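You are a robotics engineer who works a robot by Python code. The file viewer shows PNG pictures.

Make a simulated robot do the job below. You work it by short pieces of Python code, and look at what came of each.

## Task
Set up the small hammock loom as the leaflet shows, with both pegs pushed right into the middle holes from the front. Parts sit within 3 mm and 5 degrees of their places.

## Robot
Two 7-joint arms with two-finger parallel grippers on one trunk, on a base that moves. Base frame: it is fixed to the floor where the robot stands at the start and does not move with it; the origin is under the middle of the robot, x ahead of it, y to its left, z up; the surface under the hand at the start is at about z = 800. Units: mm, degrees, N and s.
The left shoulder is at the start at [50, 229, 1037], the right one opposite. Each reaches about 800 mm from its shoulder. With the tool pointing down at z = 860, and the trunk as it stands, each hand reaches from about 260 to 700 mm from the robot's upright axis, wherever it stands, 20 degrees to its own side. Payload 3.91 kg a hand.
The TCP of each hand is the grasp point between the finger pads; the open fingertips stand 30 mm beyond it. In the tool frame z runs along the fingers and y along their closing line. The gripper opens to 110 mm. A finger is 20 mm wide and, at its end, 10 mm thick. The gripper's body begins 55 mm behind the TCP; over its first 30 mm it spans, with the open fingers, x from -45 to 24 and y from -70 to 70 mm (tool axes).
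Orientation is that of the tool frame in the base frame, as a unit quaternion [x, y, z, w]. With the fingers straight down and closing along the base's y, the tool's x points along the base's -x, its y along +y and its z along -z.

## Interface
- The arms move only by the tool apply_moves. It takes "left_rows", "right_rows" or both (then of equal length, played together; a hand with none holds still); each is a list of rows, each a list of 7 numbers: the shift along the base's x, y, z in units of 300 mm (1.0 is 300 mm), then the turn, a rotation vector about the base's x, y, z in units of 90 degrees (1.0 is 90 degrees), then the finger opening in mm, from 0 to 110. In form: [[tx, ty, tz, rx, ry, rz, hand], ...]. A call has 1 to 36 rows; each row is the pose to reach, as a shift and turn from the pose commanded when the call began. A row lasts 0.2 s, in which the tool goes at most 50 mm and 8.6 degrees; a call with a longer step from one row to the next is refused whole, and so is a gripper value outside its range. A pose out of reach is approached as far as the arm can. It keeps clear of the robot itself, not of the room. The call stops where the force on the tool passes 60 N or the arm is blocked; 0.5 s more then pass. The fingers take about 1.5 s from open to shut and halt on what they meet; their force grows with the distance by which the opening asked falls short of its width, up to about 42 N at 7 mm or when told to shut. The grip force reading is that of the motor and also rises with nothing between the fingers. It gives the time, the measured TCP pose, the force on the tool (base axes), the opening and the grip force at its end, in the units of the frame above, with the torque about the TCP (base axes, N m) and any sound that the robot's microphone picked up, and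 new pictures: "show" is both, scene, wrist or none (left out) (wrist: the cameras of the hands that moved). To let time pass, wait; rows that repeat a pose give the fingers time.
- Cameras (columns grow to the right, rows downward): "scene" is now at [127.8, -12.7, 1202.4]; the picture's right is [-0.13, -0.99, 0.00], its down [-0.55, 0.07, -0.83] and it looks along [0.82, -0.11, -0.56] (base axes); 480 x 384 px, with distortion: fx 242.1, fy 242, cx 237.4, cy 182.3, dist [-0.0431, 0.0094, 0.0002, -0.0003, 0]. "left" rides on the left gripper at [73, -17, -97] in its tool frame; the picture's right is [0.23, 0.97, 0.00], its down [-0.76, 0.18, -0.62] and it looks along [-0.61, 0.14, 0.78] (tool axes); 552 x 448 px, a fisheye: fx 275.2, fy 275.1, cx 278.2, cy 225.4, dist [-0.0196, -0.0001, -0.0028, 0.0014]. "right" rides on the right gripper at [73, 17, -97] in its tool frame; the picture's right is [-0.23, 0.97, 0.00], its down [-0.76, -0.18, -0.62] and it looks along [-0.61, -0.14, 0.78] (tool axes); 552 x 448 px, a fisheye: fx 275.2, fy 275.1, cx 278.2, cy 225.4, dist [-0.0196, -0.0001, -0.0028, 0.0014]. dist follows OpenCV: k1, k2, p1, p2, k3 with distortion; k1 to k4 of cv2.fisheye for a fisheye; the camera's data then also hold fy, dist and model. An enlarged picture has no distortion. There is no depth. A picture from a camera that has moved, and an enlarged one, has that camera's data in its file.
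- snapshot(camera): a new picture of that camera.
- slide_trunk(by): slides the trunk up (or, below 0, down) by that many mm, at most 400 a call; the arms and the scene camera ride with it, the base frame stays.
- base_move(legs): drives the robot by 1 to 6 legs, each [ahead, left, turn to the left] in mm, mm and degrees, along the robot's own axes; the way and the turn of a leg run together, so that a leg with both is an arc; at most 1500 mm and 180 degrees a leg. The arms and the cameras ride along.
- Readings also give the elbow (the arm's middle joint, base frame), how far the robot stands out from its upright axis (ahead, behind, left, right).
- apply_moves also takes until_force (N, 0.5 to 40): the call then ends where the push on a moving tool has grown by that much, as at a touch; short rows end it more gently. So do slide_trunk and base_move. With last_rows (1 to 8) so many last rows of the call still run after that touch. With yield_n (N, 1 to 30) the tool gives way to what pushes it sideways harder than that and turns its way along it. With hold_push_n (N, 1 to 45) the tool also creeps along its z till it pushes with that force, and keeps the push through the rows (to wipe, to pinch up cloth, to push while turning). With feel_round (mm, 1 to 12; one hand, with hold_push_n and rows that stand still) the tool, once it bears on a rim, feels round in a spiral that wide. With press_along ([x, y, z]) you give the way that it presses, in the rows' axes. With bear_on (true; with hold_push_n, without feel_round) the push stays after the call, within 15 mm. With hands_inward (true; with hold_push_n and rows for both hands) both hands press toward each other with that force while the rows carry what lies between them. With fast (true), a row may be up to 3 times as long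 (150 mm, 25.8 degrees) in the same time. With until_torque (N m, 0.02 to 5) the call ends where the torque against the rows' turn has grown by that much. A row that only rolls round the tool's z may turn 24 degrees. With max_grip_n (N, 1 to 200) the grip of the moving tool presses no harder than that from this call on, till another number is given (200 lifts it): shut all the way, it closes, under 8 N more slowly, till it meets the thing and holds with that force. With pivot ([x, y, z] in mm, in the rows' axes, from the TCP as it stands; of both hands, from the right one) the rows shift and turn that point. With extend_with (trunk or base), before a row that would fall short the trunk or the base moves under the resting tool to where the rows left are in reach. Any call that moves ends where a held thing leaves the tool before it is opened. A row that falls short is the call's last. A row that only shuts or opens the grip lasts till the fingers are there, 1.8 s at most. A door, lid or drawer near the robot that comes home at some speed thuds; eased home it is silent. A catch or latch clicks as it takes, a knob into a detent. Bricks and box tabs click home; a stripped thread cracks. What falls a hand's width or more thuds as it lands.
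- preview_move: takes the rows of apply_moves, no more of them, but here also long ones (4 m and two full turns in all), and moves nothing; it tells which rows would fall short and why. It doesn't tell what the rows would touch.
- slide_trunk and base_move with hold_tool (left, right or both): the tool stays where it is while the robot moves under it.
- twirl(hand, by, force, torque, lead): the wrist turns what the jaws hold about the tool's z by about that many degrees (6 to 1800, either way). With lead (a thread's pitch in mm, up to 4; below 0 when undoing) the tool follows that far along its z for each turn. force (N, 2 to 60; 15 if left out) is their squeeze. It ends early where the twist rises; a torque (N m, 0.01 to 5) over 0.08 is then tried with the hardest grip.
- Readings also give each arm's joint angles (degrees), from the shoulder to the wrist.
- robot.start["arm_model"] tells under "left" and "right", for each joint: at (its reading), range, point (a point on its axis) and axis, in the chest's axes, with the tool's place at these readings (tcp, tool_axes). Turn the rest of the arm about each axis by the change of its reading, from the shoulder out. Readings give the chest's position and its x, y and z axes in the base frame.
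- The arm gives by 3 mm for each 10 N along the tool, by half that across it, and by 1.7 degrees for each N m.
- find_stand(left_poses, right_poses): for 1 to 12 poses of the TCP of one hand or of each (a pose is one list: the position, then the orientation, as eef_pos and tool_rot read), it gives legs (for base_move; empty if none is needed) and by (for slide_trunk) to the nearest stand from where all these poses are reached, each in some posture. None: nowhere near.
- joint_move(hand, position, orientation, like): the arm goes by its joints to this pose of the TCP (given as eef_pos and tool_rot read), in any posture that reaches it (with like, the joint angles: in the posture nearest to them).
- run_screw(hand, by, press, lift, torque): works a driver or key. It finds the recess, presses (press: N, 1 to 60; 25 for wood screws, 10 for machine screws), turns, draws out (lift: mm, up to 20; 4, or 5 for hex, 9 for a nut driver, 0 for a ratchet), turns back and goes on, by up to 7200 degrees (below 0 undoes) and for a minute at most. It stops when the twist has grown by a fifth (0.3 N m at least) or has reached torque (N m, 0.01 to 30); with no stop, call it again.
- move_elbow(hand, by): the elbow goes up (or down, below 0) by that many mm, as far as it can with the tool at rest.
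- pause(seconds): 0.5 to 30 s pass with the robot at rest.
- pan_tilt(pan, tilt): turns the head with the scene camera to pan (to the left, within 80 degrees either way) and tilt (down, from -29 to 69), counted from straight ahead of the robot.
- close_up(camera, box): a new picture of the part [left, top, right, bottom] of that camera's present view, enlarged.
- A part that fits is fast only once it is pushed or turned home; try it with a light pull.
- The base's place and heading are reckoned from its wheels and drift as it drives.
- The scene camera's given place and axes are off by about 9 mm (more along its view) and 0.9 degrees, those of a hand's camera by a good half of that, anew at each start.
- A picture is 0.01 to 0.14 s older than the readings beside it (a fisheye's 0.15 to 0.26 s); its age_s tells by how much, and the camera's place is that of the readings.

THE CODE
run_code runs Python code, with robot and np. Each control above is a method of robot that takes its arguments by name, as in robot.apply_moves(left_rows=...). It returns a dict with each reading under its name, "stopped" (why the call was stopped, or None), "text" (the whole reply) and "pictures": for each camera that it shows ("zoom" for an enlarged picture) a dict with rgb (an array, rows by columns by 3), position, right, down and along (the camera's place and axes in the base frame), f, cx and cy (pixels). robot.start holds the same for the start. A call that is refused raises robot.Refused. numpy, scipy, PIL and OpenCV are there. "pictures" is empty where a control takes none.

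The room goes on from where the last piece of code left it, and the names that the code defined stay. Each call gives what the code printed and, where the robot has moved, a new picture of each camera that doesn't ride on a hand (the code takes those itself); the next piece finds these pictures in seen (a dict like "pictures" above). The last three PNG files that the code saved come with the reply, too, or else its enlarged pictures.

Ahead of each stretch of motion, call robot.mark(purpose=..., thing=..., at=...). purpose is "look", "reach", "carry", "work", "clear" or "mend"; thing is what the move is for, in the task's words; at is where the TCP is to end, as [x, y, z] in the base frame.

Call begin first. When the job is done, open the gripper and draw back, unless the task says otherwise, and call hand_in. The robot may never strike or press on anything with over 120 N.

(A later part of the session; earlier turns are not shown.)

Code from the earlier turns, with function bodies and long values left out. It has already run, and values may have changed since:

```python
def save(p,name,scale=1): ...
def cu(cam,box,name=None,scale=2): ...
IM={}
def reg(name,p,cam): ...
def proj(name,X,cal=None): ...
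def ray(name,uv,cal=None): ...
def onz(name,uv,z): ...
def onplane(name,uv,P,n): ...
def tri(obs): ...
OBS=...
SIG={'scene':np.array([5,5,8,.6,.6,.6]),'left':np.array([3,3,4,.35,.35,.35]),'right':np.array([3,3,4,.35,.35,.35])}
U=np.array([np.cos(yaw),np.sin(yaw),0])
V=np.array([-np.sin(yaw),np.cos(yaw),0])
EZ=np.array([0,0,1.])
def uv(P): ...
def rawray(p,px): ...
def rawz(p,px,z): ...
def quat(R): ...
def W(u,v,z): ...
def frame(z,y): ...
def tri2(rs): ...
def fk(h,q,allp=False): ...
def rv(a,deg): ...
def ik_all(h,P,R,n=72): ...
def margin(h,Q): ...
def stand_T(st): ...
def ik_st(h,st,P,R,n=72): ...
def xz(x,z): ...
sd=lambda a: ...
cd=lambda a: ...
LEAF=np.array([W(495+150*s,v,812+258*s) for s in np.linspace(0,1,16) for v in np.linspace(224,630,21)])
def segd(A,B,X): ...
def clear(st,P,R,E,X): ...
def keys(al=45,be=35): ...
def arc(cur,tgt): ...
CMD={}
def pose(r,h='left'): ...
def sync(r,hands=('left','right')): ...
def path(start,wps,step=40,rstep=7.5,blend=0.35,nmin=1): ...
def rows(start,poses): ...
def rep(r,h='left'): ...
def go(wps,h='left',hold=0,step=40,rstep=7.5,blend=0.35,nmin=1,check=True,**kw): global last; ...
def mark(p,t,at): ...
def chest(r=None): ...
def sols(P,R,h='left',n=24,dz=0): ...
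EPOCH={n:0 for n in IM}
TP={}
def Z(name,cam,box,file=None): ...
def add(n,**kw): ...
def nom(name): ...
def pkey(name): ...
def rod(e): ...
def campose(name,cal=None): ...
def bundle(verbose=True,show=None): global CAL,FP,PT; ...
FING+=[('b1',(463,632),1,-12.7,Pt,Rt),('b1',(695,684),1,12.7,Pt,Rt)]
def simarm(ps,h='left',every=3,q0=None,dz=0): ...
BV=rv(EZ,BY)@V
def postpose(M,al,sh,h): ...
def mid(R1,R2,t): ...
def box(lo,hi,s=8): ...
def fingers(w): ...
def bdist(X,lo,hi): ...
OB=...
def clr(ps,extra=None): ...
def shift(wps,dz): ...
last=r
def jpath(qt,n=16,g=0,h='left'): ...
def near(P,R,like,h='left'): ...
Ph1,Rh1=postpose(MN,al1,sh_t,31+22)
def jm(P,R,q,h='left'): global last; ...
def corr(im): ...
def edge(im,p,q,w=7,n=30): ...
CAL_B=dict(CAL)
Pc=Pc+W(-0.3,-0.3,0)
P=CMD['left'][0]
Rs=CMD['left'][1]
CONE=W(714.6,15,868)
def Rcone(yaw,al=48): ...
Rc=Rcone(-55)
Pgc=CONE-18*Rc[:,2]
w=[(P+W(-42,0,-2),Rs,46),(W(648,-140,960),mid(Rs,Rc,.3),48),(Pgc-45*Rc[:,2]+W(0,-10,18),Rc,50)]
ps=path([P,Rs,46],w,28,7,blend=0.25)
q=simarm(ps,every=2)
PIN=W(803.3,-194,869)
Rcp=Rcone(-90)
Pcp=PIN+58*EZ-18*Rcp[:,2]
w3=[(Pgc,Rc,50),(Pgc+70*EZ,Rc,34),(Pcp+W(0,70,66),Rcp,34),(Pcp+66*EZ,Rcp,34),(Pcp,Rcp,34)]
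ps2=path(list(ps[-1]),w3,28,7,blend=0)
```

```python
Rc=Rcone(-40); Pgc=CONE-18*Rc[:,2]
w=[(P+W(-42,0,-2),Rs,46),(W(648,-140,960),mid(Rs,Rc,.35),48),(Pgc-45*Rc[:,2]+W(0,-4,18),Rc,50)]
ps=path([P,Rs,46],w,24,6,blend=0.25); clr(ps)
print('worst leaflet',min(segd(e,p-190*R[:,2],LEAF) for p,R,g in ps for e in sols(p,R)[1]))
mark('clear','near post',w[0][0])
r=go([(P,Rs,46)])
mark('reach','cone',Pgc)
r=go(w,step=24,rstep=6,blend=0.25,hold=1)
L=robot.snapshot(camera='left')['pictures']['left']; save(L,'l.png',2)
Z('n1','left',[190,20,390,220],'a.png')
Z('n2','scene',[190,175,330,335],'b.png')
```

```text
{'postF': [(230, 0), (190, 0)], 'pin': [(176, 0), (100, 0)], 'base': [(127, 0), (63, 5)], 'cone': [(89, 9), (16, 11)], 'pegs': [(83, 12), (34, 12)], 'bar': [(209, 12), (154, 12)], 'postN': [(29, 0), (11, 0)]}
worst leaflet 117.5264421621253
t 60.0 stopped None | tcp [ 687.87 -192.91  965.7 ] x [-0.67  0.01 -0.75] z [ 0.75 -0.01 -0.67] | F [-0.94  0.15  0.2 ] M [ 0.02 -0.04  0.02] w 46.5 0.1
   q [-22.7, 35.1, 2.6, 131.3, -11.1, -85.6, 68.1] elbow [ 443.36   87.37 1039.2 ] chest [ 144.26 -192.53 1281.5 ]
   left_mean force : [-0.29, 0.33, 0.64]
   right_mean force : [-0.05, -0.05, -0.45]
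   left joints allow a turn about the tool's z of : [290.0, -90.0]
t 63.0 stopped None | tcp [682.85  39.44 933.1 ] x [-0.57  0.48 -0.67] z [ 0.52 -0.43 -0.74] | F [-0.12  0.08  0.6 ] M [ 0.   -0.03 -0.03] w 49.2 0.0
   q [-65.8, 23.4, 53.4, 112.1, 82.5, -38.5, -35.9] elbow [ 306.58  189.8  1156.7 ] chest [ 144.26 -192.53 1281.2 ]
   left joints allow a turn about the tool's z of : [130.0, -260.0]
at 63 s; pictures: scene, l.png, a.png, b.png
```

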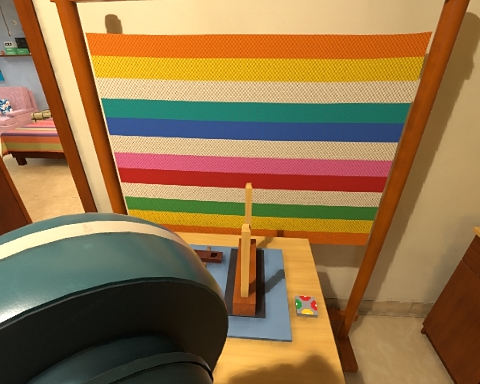

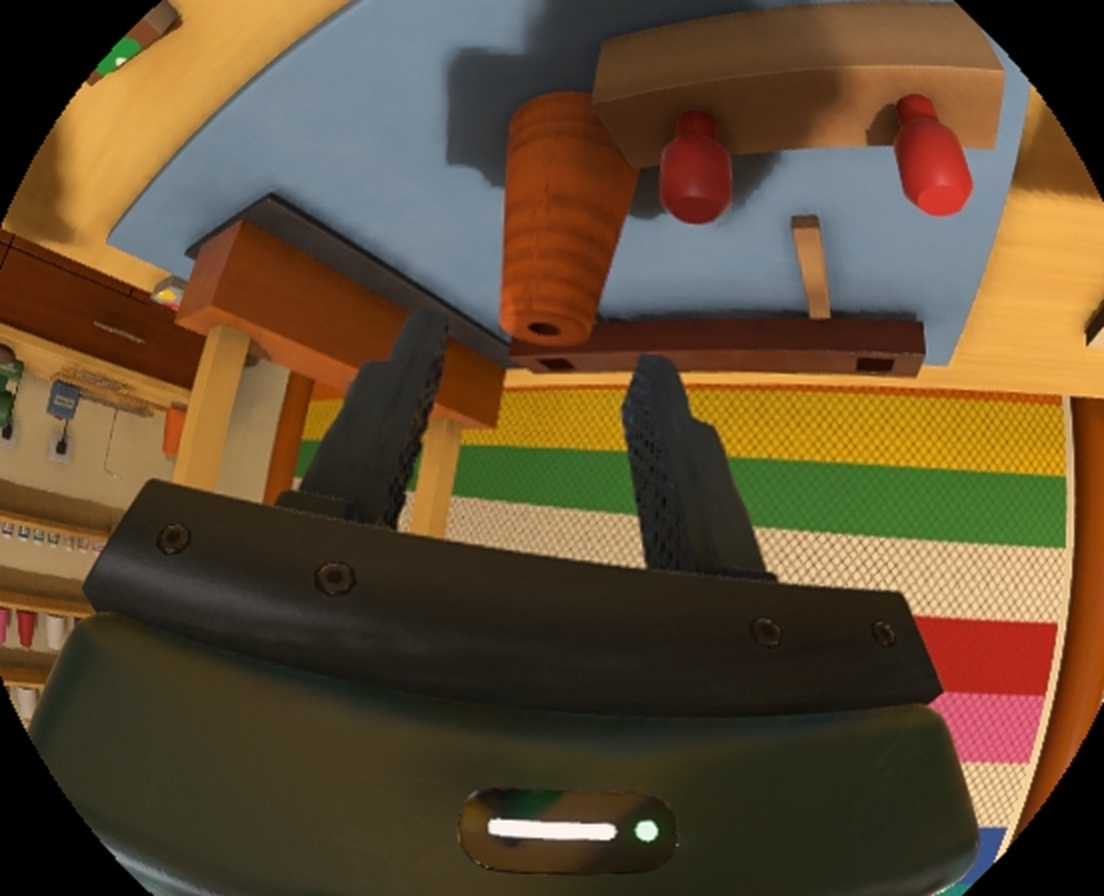

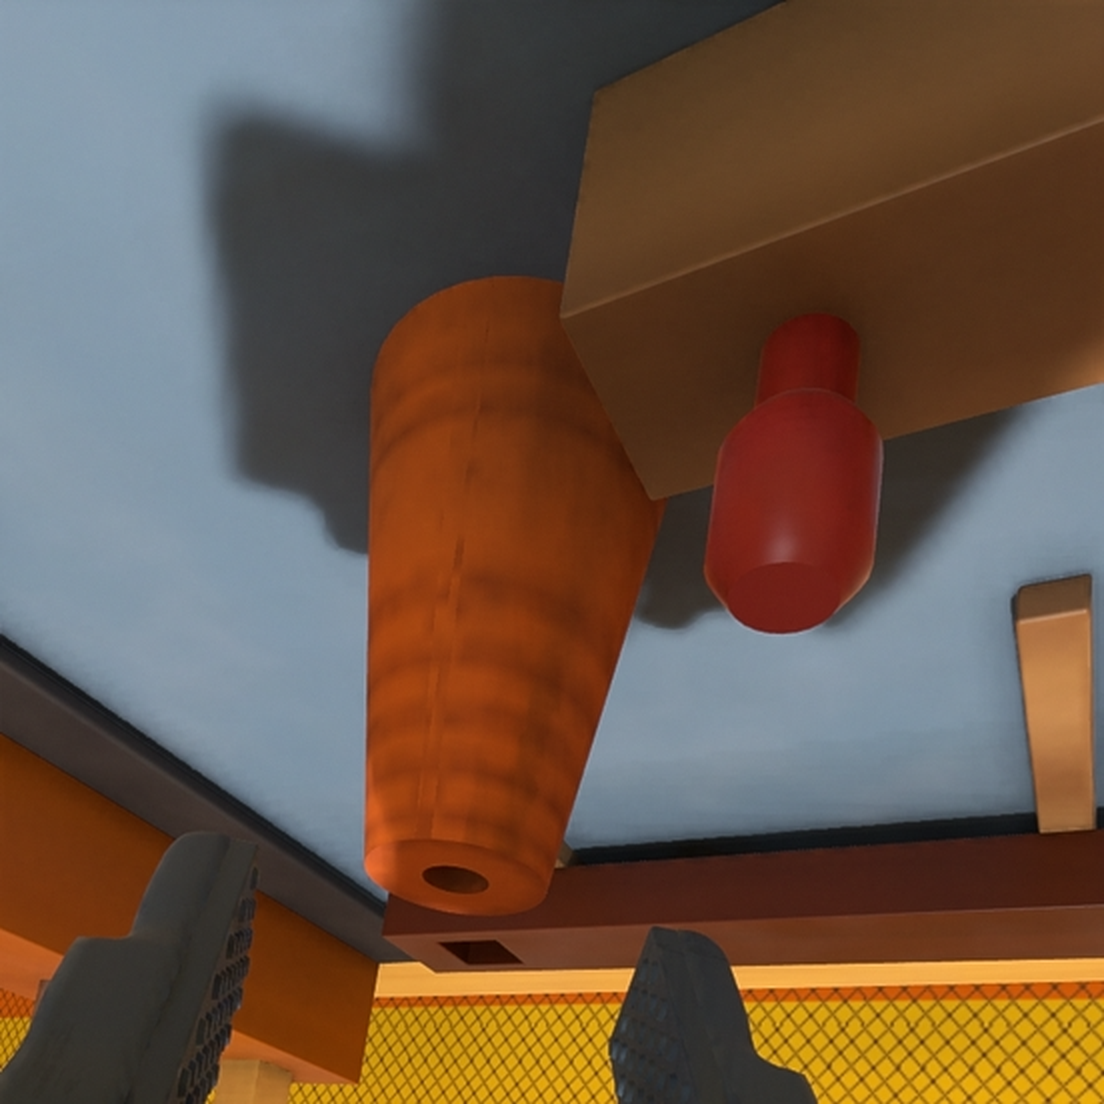

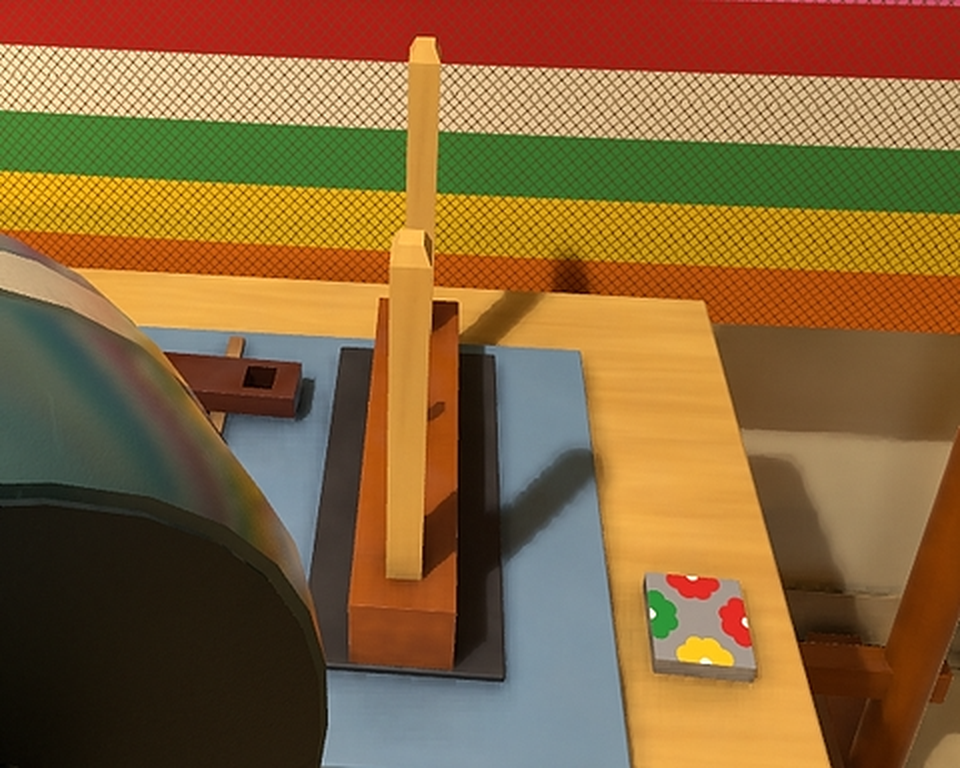

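```python
CAL=dict(CAL_B)
add('cone',n1=(456,879)); add('pegR',n1=(783,597)); add('ph_tnr',n1=(560,317)); add('ph_bnr',n1=(594,93)); add('ph_tfr',n1=(652,500)); OBS['ph_tnr'].pop('A1')
add('TNL',l1=(966,366),m1=(939,564)); add('TNR',l1=(238,122),m1=(200,335)); add('m1nr',l1=(441,448)); add('m1nl',l1=(661,516))
add('TFL',n1=(359,1083)); add('bar_nr',n1=(383,934)); add('bar_fr',n1=(436,972))
Pt,Rt=TP['n1']; FING+=[('n1',(257,845),1,-24.6,Pt,Rt),('n1',(652,926),1,24.6,Pt,Rt)]
def loosen():
    for im in IM:
        if EPOCH[im]==1 and IM[im][1]=='left' and any(im in o for o in OBS.values()):
            CAL.setdefault(pkey(im),np.zeros(6)); SIG[pkey(im)]=np.array([1,1,1,.2,.2,.2])
loosen(); bundle(show=['m1nr','m1fl','m2nr','TNL','TNR','cone','pegL','pegR','bar_nl','bar_fl','bar_nr','bar_fr','ph_bnr','ph_tnr','pintop'])
Pk,Rk=corr('n1'); print('cone by readings',uv(Pt+Rt@((PT['cone']-Pk)@Rk)),'cmd-meas',uv(CMD['left'][0]-Pt))
```

```text
scene [-8.42  6.7   2.15  0.18  0.22  0.03]
left [ 4.22  2.34  1.25 -0.04  0.03  0.36]
right [ 4.1  -0.92 -1.14  0.32 -0.49  0.04]
ep0 [ 0.59 -4.66  0.1   0.02  0.04 -0.45]
scene[ 127.8  -12.7 1202.4] [ 0.04  0.08  0.09  0.01  0.   -0.03]
scene[ 123.5   37.8 1209. ] [-0.07 -0.01 -0.07  0.02  0.01  0.02]
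right[ 323.1 -299.7 1254. ] [ 0.15 -0.04  0.01 -0.04  0.02 -0.02]
left[ 448.8   55.7 1181.7] [-0.11 -0.03 -0.    0.05 -0.01 -0.01]
left[ 848.2 -150.7 1060.2] [ 0.57 -1.21  2.52  0.17  0.05 -0.15]
scene[ 227.5 -250.  1296.8] [ 0.02 -0.07  0.04 -0.04  0.01  0.03]
left[ 897.5 -129.   990.4] [-0.73  0.18 -0.07 -0.05  0.02  0.1 ]
left[ 897.9 -130.5  969.7] [ 0.39  0.45  0.03  0.06  0.   -0.  ]
left[ 712.2 -334.3 1030.6] [-0.47 -0.27 -0.29 -0.02  0.12 -0.02]
scene[ 227.6 -250.  1297.9] [-0.01  0.05 -0.1   0.02 -0.01 -0.03]
left[ 787.  -110.4  996.7] [ 0.28  0.26 -0.5   0.07  0.06 -0.04]
left[ 522.9 -298.3 1030.3] [-0.53 -0.5  -0.41 -0.06 -0.02  0.02]
scene[ 227.6 -250.  1454.8] [ 0.02 -0.03  0.   -0.02 -0.01 -0.01]
left[ 524.2 -300.7  993.6] [-0.31  0.55  0.1  -0.01  0.    0.04]
left[ 522.3 -300.4  976. ] [ 0.51  0.58 -0.48 -0.02  0.01  0.11]
left[589.7   4.6 954.3] [ 0.07 -0.13  0.99 -0.06 -0.1   0.01]
[ 9.66  0.86 29.8 ] 81.38368609053873
m1nr [ 695.41 -204.04  871.94] [1.17 1.45 0.62 0.28 0.65]
m1fl [ 708.66 -183.41  872.07] [0.98 0.91 1.7  1.04]
m2nr [ 894.87 -205.88  871.98] [0.23 1.22 1.14]
TNL [ 674.72 -163.64  871.9 ] [0.74 1.65 1.33 1.14 0.92 0.39]
TNR [ 673.91 -223.23  871.9 ] [1.81 0.81 1.75 0.33 0.36]
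cone [714.77  14.32 892.3 ] [0.92 0.86 1.91 0.46 0.94 0.83 0.19]
pegL [690.04 129.25 875.2 ] [1.1  0.26 0.7  0.43 0.87]
pegR [689.21  69.21 875.22] [1.28 1.22 0.61 0.33 0.44 1.07]
bar_nl [867.35 145.82 839.7 ] [0.43 0.14 0.42 1.22 0.61 0.89]
bar_fl [902.73 144.25 839.76] [0.66 1.06 0.87 0.18 0.3  1.64]
bar_nr [ 856.01 -109.17  839.51] [0.7  1.02 0.33]
bar_fr [ 891.43 -110.88  839.58] [0.6  0.47 0.65]
ph_bnr [673.96  44.7  812.85] [1.57 1.04 2.11 0.49 0.42]
ph_tnr [674.04  44.7  844.03] [0.32 0.94 0.47]
pintop [ 800.3  -194.23  922.56] [1.36 2.88 1.72]
cone by readings [714.55  14.47 890.98] cmd-meas [-0.55 -1.35 -0.28]
at 63 s; pictures: none, as the robot has not moved
```

```python
Pgc=W(714.3,13.9,870)-18*Rc[:,2]
mark('reach','cone',Pgc)
r=go([(Pgc,Rc,50)],step=14,hold=0)
r=go([(Pgc,Rc,0)],max_grip_n=25,hold=1)
Po,Ro=pose(last)
Z('o1','left',[190,40,390,240],'a.png')
```

```text
t 64.5 stopped None | tcp [707.25  21.52 881.5 ] x [-0.57  0.48 -0.67] z [ 0.52 -0.43 -0.74] | F [-0.1   0.59  0.2 ] M [ 0.02 -0.04  0.01] w 49.2 0.1
   q [-49.1, 19.8, 50.4, 103.5, 73.3, -45.4, -40.7] elbow [ 317.6   151.19 1083.6 ] chest [ 145.65 -193.62 1282.7 ]
   left joints allow a turn about the tool's z of : [140.0, -340.0]
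t 65.7 stopped None | tcp [707.16  21.41 881.5 ] x [-0.57  0.48 -0.67] z [ 0.51 -0.43 -0.74] | F [-0.26 -0.25  0.1 ] M [ 0.03  0.04 -0.01] w 35.2 22.9
   q [-49.1, 19.8, 50.4, 103.5, 73.3, -45.4, -40.7] elbow [ 317.6   151.19 1083.6 ] chest [ 145.65 -193.62 1282.6 ]
   left_mean force : [-0.06, -0.16, -0.16]
   right_mean force : [-0.08, -0.16, 0.19]
   left joints allow a turn about the tool's z of : [140.0, -340.0]
at 66 s; pictures: scene, a.png
```

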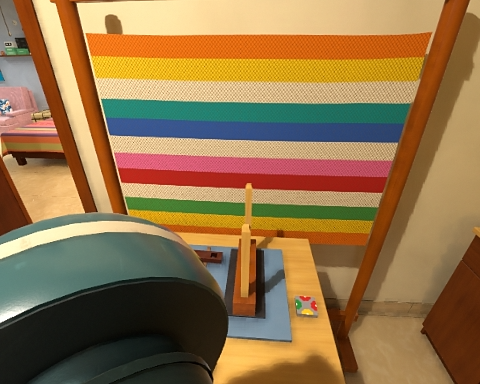

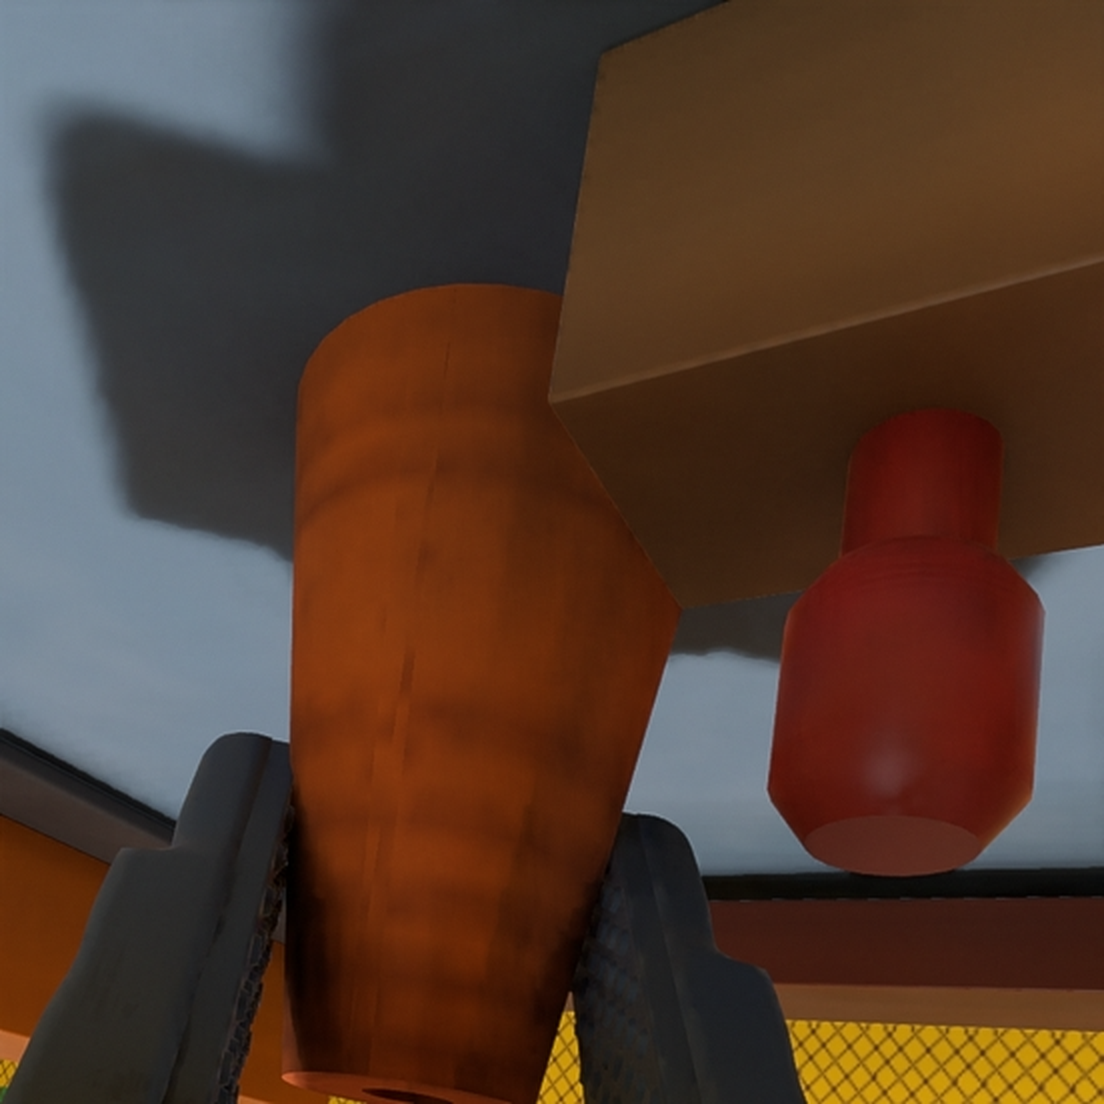

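```python
cb_t=(W(714.55,14.47,811.6)-Po)@Ro; ca_t=EZ@Ro; print(cb_t,ca_t); cb_t[1]=0
Rcp=Rcone(-90.45); PIN=W(802.8,-194,870)
Ph=PIN+(51+23)*EZ-Rcp@cb_t
w3=[(Pgc+W(3,-3,75),Rc,0),(Ph+W(0,85,0),Rcp,0),(Ph,Rcp,0)]
e1=np.cross(ca_t,[0,1,0]); CONEX=np.array([cb_t+h*ca_t+rr*(np.cos(a)*e1+np.sin(a)*np.array([0,1,0])) for h,rr in ((0,25.5),(80,14)) for a in np.linspace(0,6.28,20)])
OB.pop('cone'); ps=path(CMD['left'],w3,28,7); clr(ps,CONEX)
mark('carry','cone',PIN-Rcp@cb_t)
r=go(w3,step=28,rstep=7,hold=1)
L=robot.snapshot(camera='left')['pictures']['left']; save(L,'l.png',2)
Z('p1','left',[190,40,390,240],'a.png')
Z('p2','left',[235,0,355,120],'b.png')
```

```text
[39.43 -0.68 58.59] [-0.67  0.   -0.74]
{'postF': [(20, 13), (75, 13), (65, 13)], 'pin': [(131, 13), (64, 13), (24, 12)], 'base': [(166, 0), (116, 12), (75, 11)], 'pegs': [(48, 0), (28, 0), (22, 0)], 'bar': [(168, 0), (132, 0), (106, 7)], 'postN': [(19, 13), (74, 13), (63, 13)]}
t 68.9 stopped None | tcp [ 803.51 -184.11 1014.  ] x [ 0.    0.74 -0.67] z [-0.   -0.67 -0.74] | F [-0.95  0.25 -0.4 ] M [ 0.02 -0.04  0.03] w 35.2 22.5
   q [-21.1, 63.6, 26.4, 87.7, 100.7, -67.5, -59.4] elbow [ 555.56  111.83 1151.9 ] chest [ 145.75 -193.6  1282.5 ]
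   left joints allow a turn about the tool's z of : [110.0, -240.0]
at 69 s; pictures: scene, l.png, a.png, b.png
```

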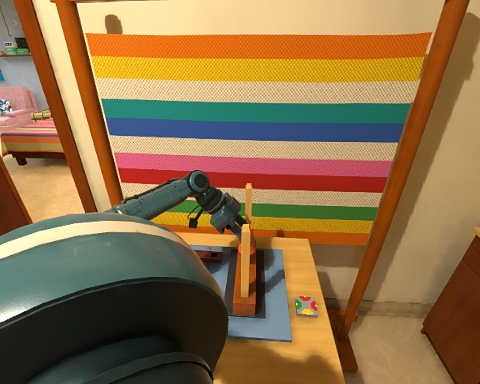

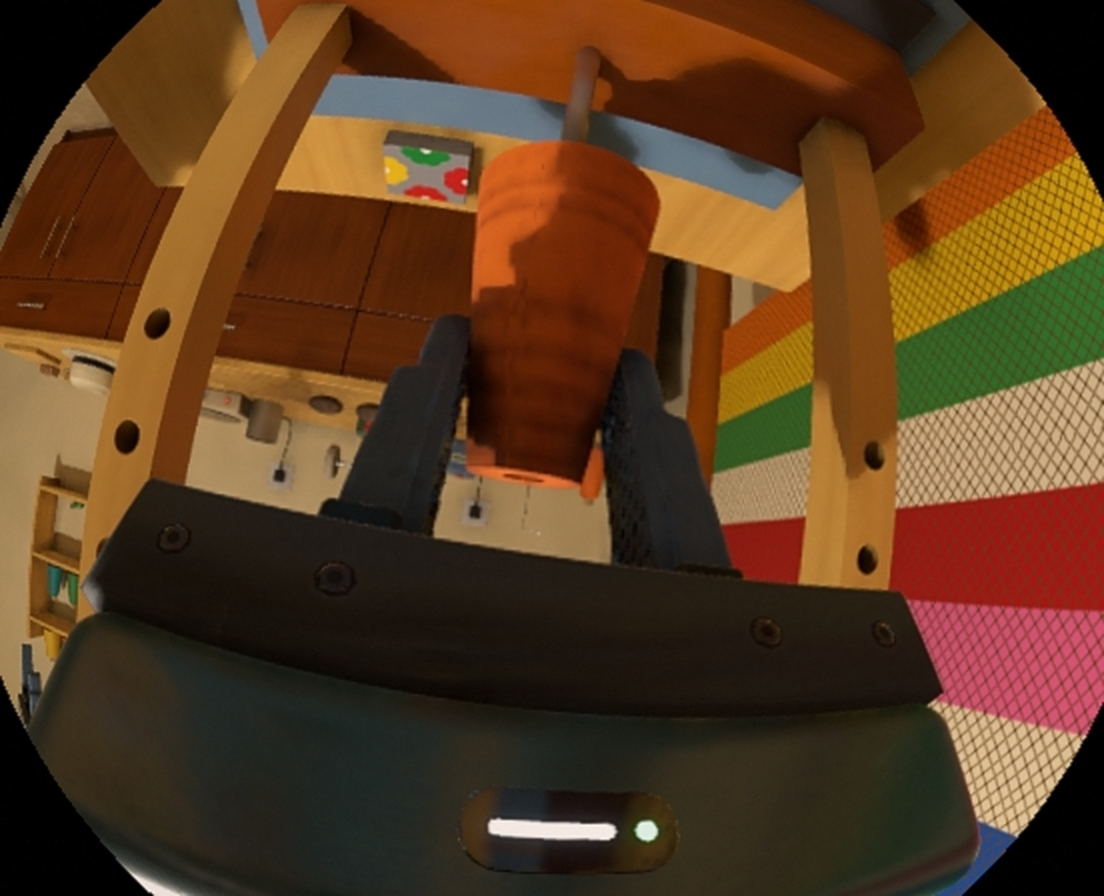

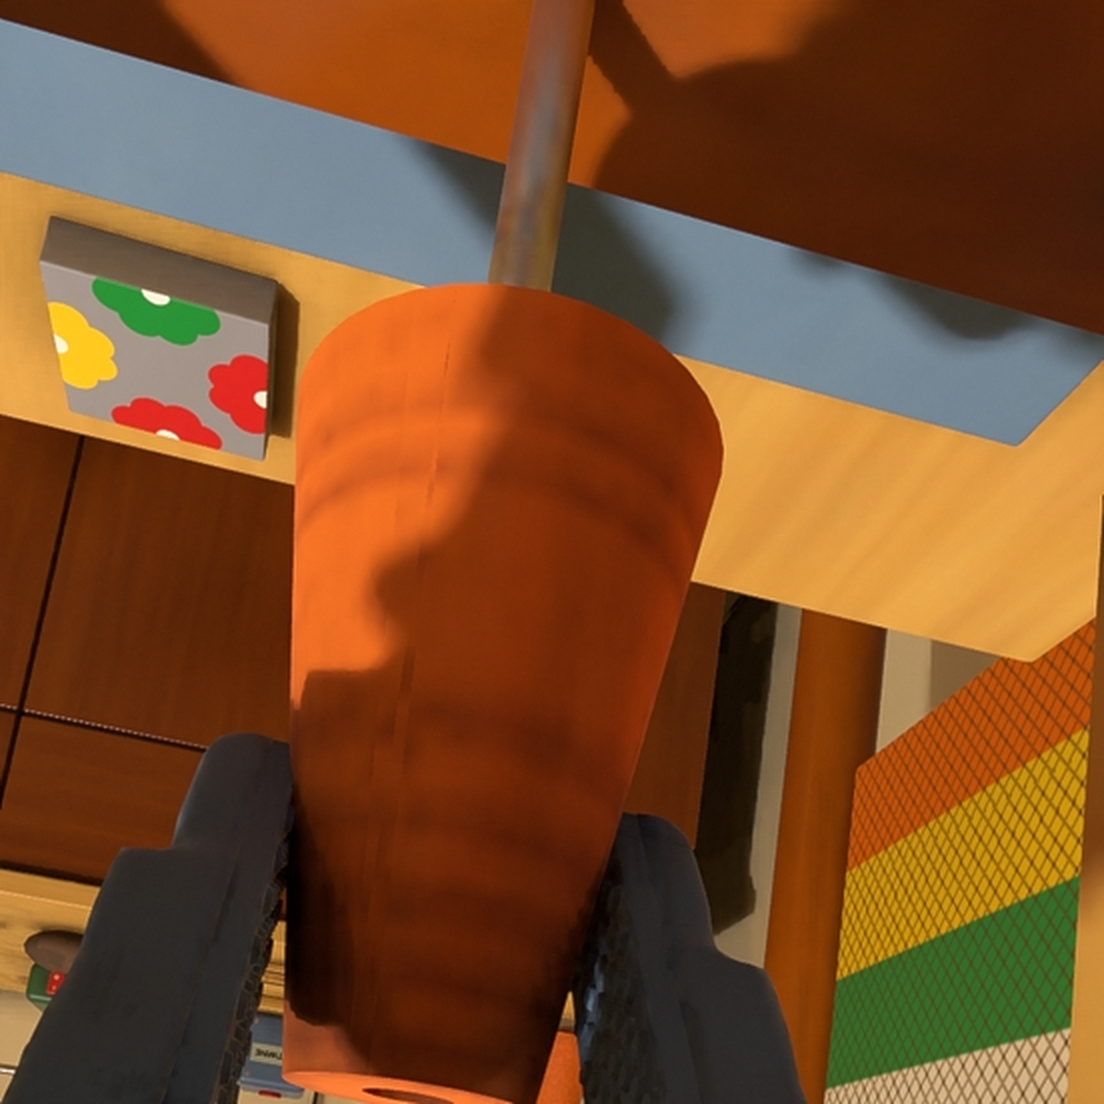

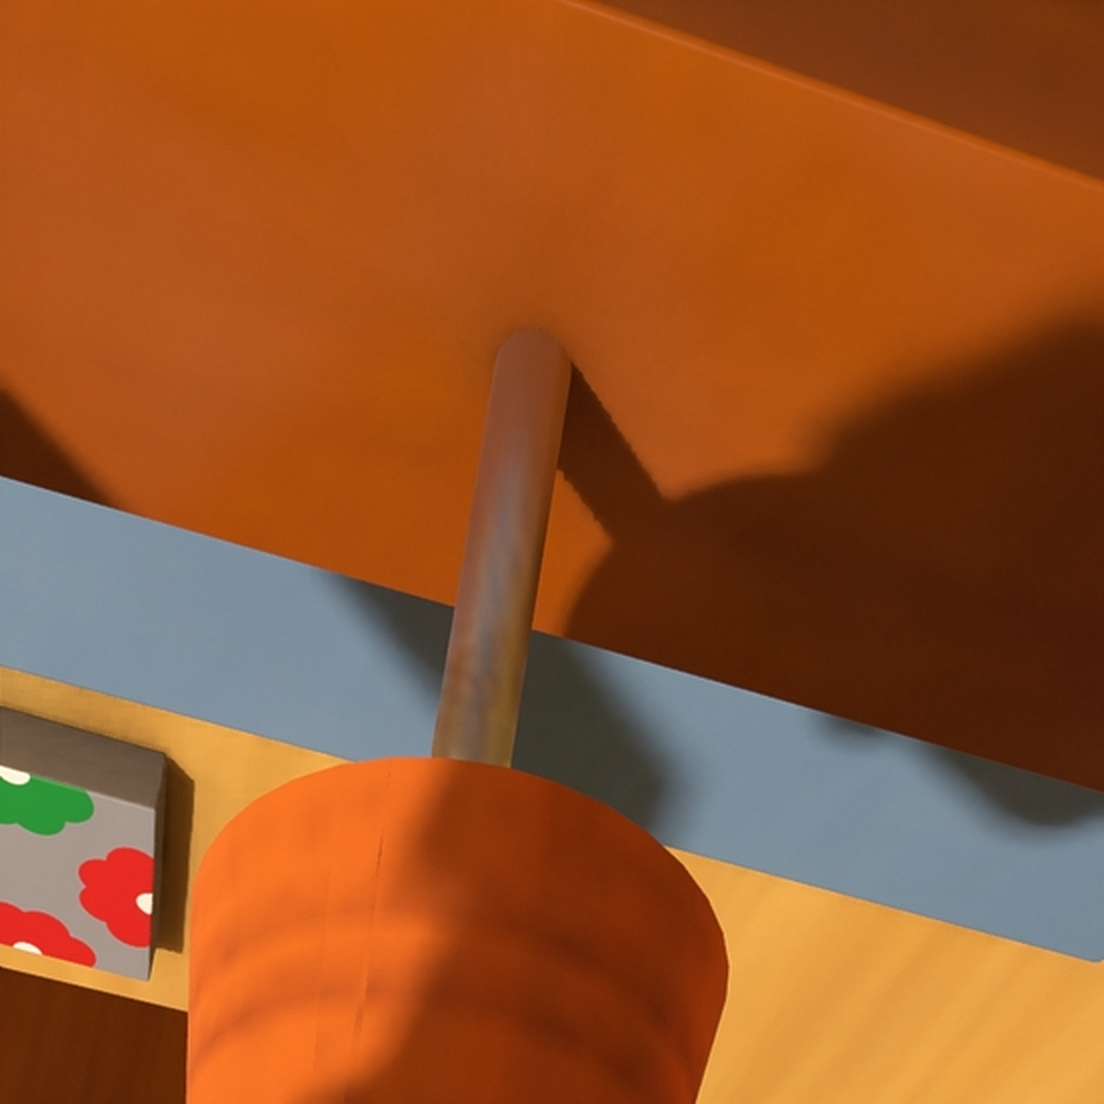

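```python
Pt,Rt=pose(last); cb=Pt+Rt@cb_t; print('cone bottom',uv(cb),uv(Rt@ca_t)*57.3)
pts=np.array([uv(onz('p2',p,cb[2])) for p in [(200,865),(258,802),(350,763),(432,758),(510,768),(590,795),(667,847),(712,905),(728,960)]])
A=np.c_[2*pts[:,:2],np.ones(len(pts))]; s=np.linalg.lstsq(A,(pts[:,:2]**2).sum(1),rcond=None)[0]; print('circle',s[:2],np.sqrt(s[2]+s[:2]@s[:2]))
for z in (869,872):
    print(z,'pin base',uv(onz('p2',(533,366),z)),'edges',uv(onz('p2',(600,12),z)),uv(onz('p2',(450,606),z)))
print('pin',uv(onplane('p2',(473,750),PIN,V)))
Z('p3','left',[25,140,125,240],'a.png'); Z('p4','left',[385,200,485,300],'b.png'); Z('p5','scene',[205,205,285,320],'c.png')
```

```text
cone bottom [ 803.5  -194.21  944.1 ] [ 0.05 -0.01 57.3 ]
circle [ 803.09 -196.73] 25.925572434714887
869 pin base [ 801.1  -199.85  869.  ] edges [ 799.87 -169.83  869.  ] [ 797.67 -230.69  869.  ]
872 pin base [ 800.94 -197.5   872.  ] edges [ 799.73 -168.    872.  ] [ 797.57 -227.79  872.  ]
pin [ 800.84 -194.    922.12]
at 69 s; pictures: a.png, b.png, c.png
```

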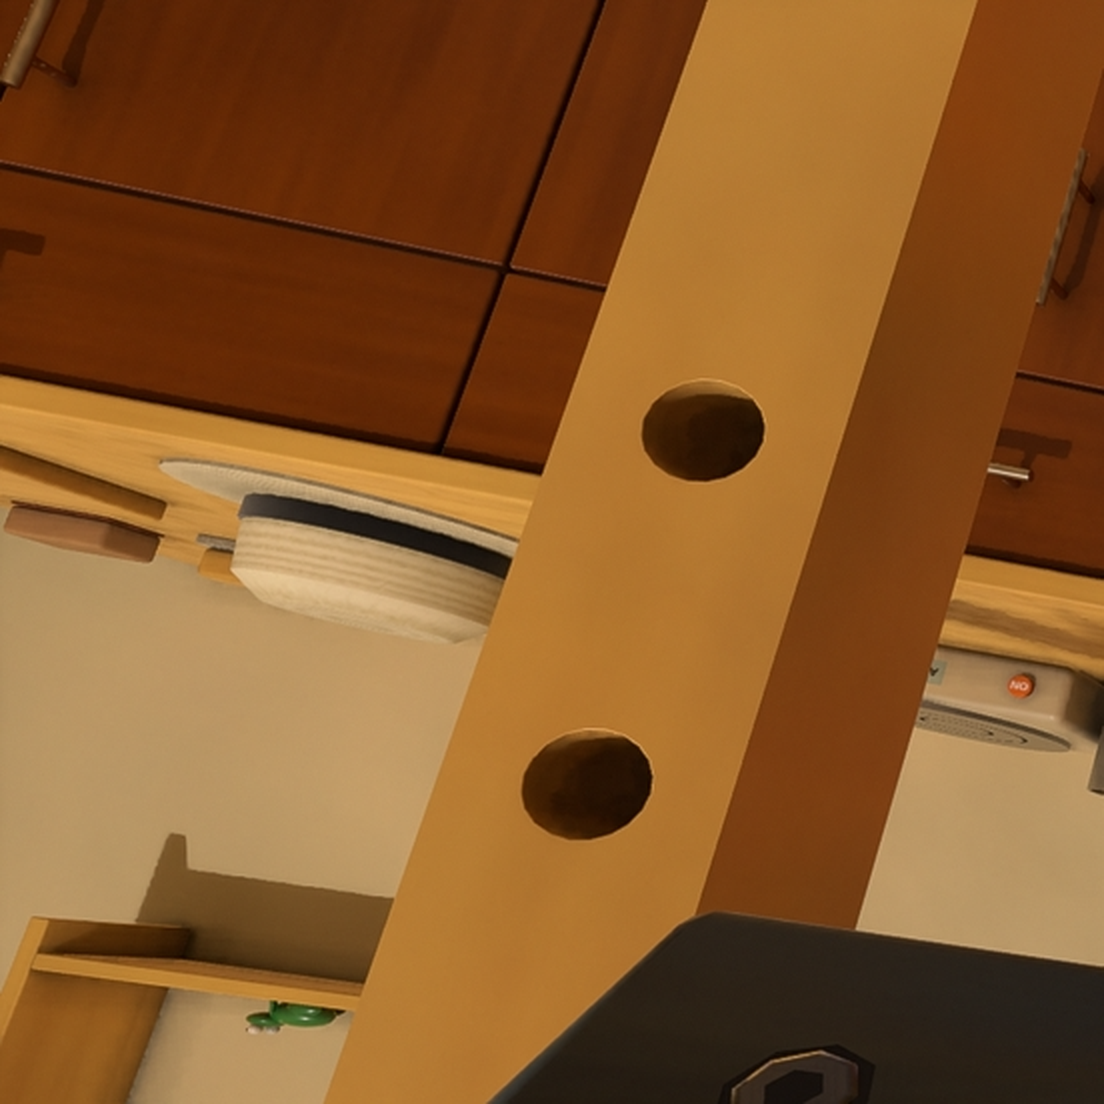

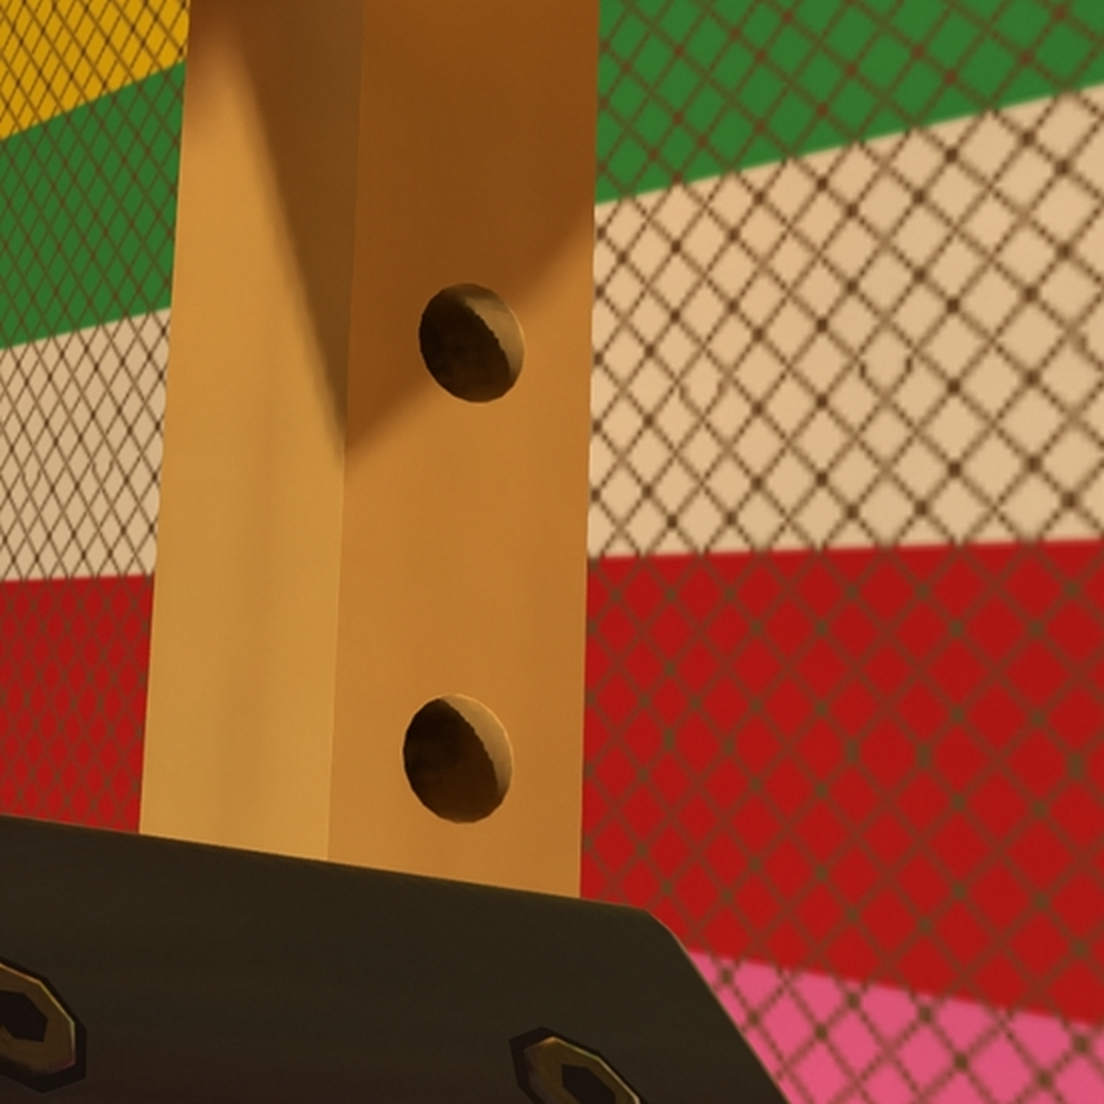

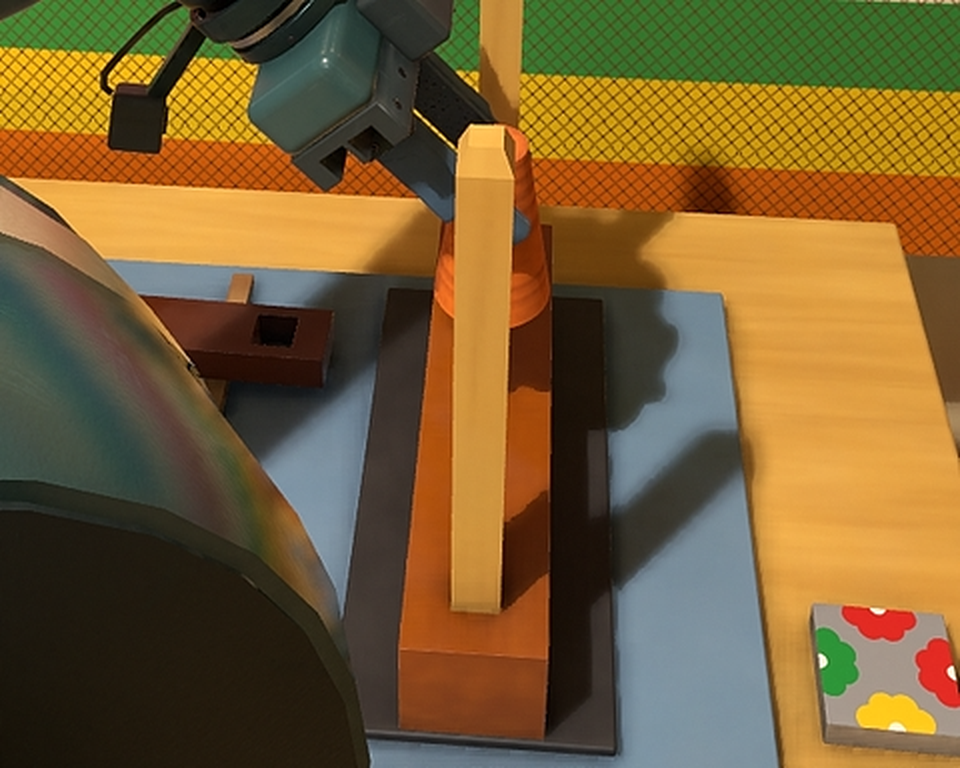

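```python
a,b=uv(onz('p5',(434,293),946)),uv(onz('p5',(552,293),946)); print('cone',a,b,(a+b)/2)
e1=edge('p5',(428,345),(402,630),w=4); e2=edge('p5',(551,345),(549,630),w=4)
a=np.mean([uv(onz('p5',p,872)) for p in e1],0); b=np.mean([uv(onz('p5',p,872)) for p in e2],0); print('base',a,b,(a+b)/2)
for v in (-184,-187,-189):
    H=[uv(onplane(im,p,W(802,v,0),BV)) for im,p in [('p3',(703,430)),('p3',(587,783)),('p4',(471,343)),('p4',(458,759))]]; print(v,np.array(H).round(1).tolist(),H[2][0]-H[0][0])
```

```text
cone [ 795.74 -169.93  946.  ] [ 799.12 -222.27  946.  ] [ 797.43 -196.1   946.  ]
base [ 760.41 -163.88  872.  ] [ 764.22 -223.89  872.  ] [ 762.31 -193.89  872.  ]
-184 [[703.3, -183.2, 1003.9], [703.3, -183.2, 1033.2], [897.7, -184.8, 1004.3], [897.8, -184.8, 1033.4]] 194.3743884780239
-187 [[701.1, -186.2, 1003.0], [701.1, -186.2, 1033.1], [900.4, -187.8, 1003.4], [900.5, -187.8, 1033.3]] 199.33162076137376
-189 [[699.6, -188.2, 1002.5], [699.6, -188.2, 1033.0], [902.2, -189.8, 1002.8], [902.3, -189.8, 1033.2]] 202.63644228360727
at 69 s; pictures: none, as the robot has not moved
```

```python
Z('p6','scene',[205,220,285,284],'c.png')
print(proj('p6',[W(802,-170,946),W(802,-222,946),W(802,-182,1024),W(802,-210,1024),W(840,-164.5,872),W(760,-164,872),W(840,-224.5,872),W(760,-224,872)]))
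```

```text
[[399.02 331.96]
 [608.89 341.53]
 [450.88  83.27]
 [570.    88.12]
 [386.41 438.47]
 [363.79 677.03]
 [607.33 449.  ]
 [606.69 689.72]]
at 69 s; pictures: c.png
```

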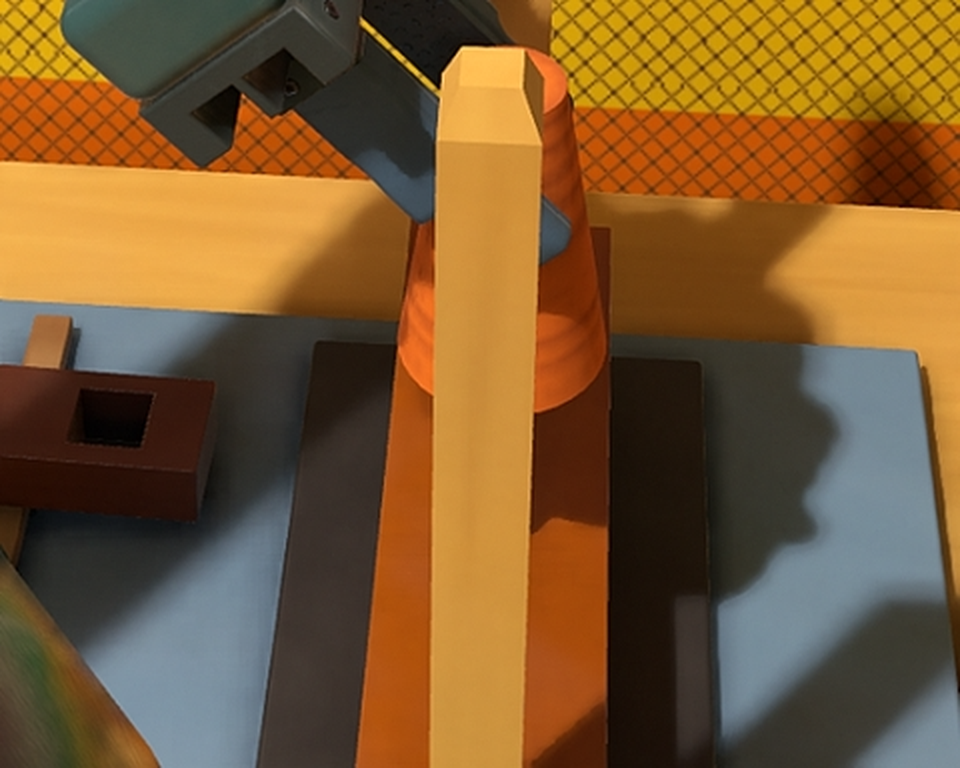

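```python
Pc=CMD['left'][0]+W(-2.3,0,0)
mark('carry','cone',Pc-73*EZ)
r=go([(Pc-12*EZ,Rcp,0),(Pc-78*EZ,Rcp,0)],step=5,until_force=4)
Z('q1','left',[190,40,390,240],'a.png')
Z('q2','scene',[205,230,285,294],'c.png')
```

```text
t 72.8 stopped stopped in row 17 (left hand): the force on the tool changed by as much as was asked; the commanded pose now lies on the row's line, as far along as the tool got | tcp [ 801.52 -184.95  941.8 ] x [ 0.    0.74 -0.67] z [-0.   -0.67 -0.74] | F [0.31 1.17 0.1 ] M [ 0.    0.   -0.05] w 35.2 22.7
   q [-15.7, 58.8, 16.0, 80.8, 99.2, -62.6, -67.4] elbow [ 547.32   98.08 1129.9 ] chest [ 145.44 -193.55 1282.9 ]
   left joints allow a turn about the tool's z of : [100.0, -250.0]
   stopped in row 17 (left hand) : the force on the tool changed by as much as was asked; the commanded pose now lies on the row's line, as far along as the tool got
at 73 s; pictures: scene, a.png, c.png
```

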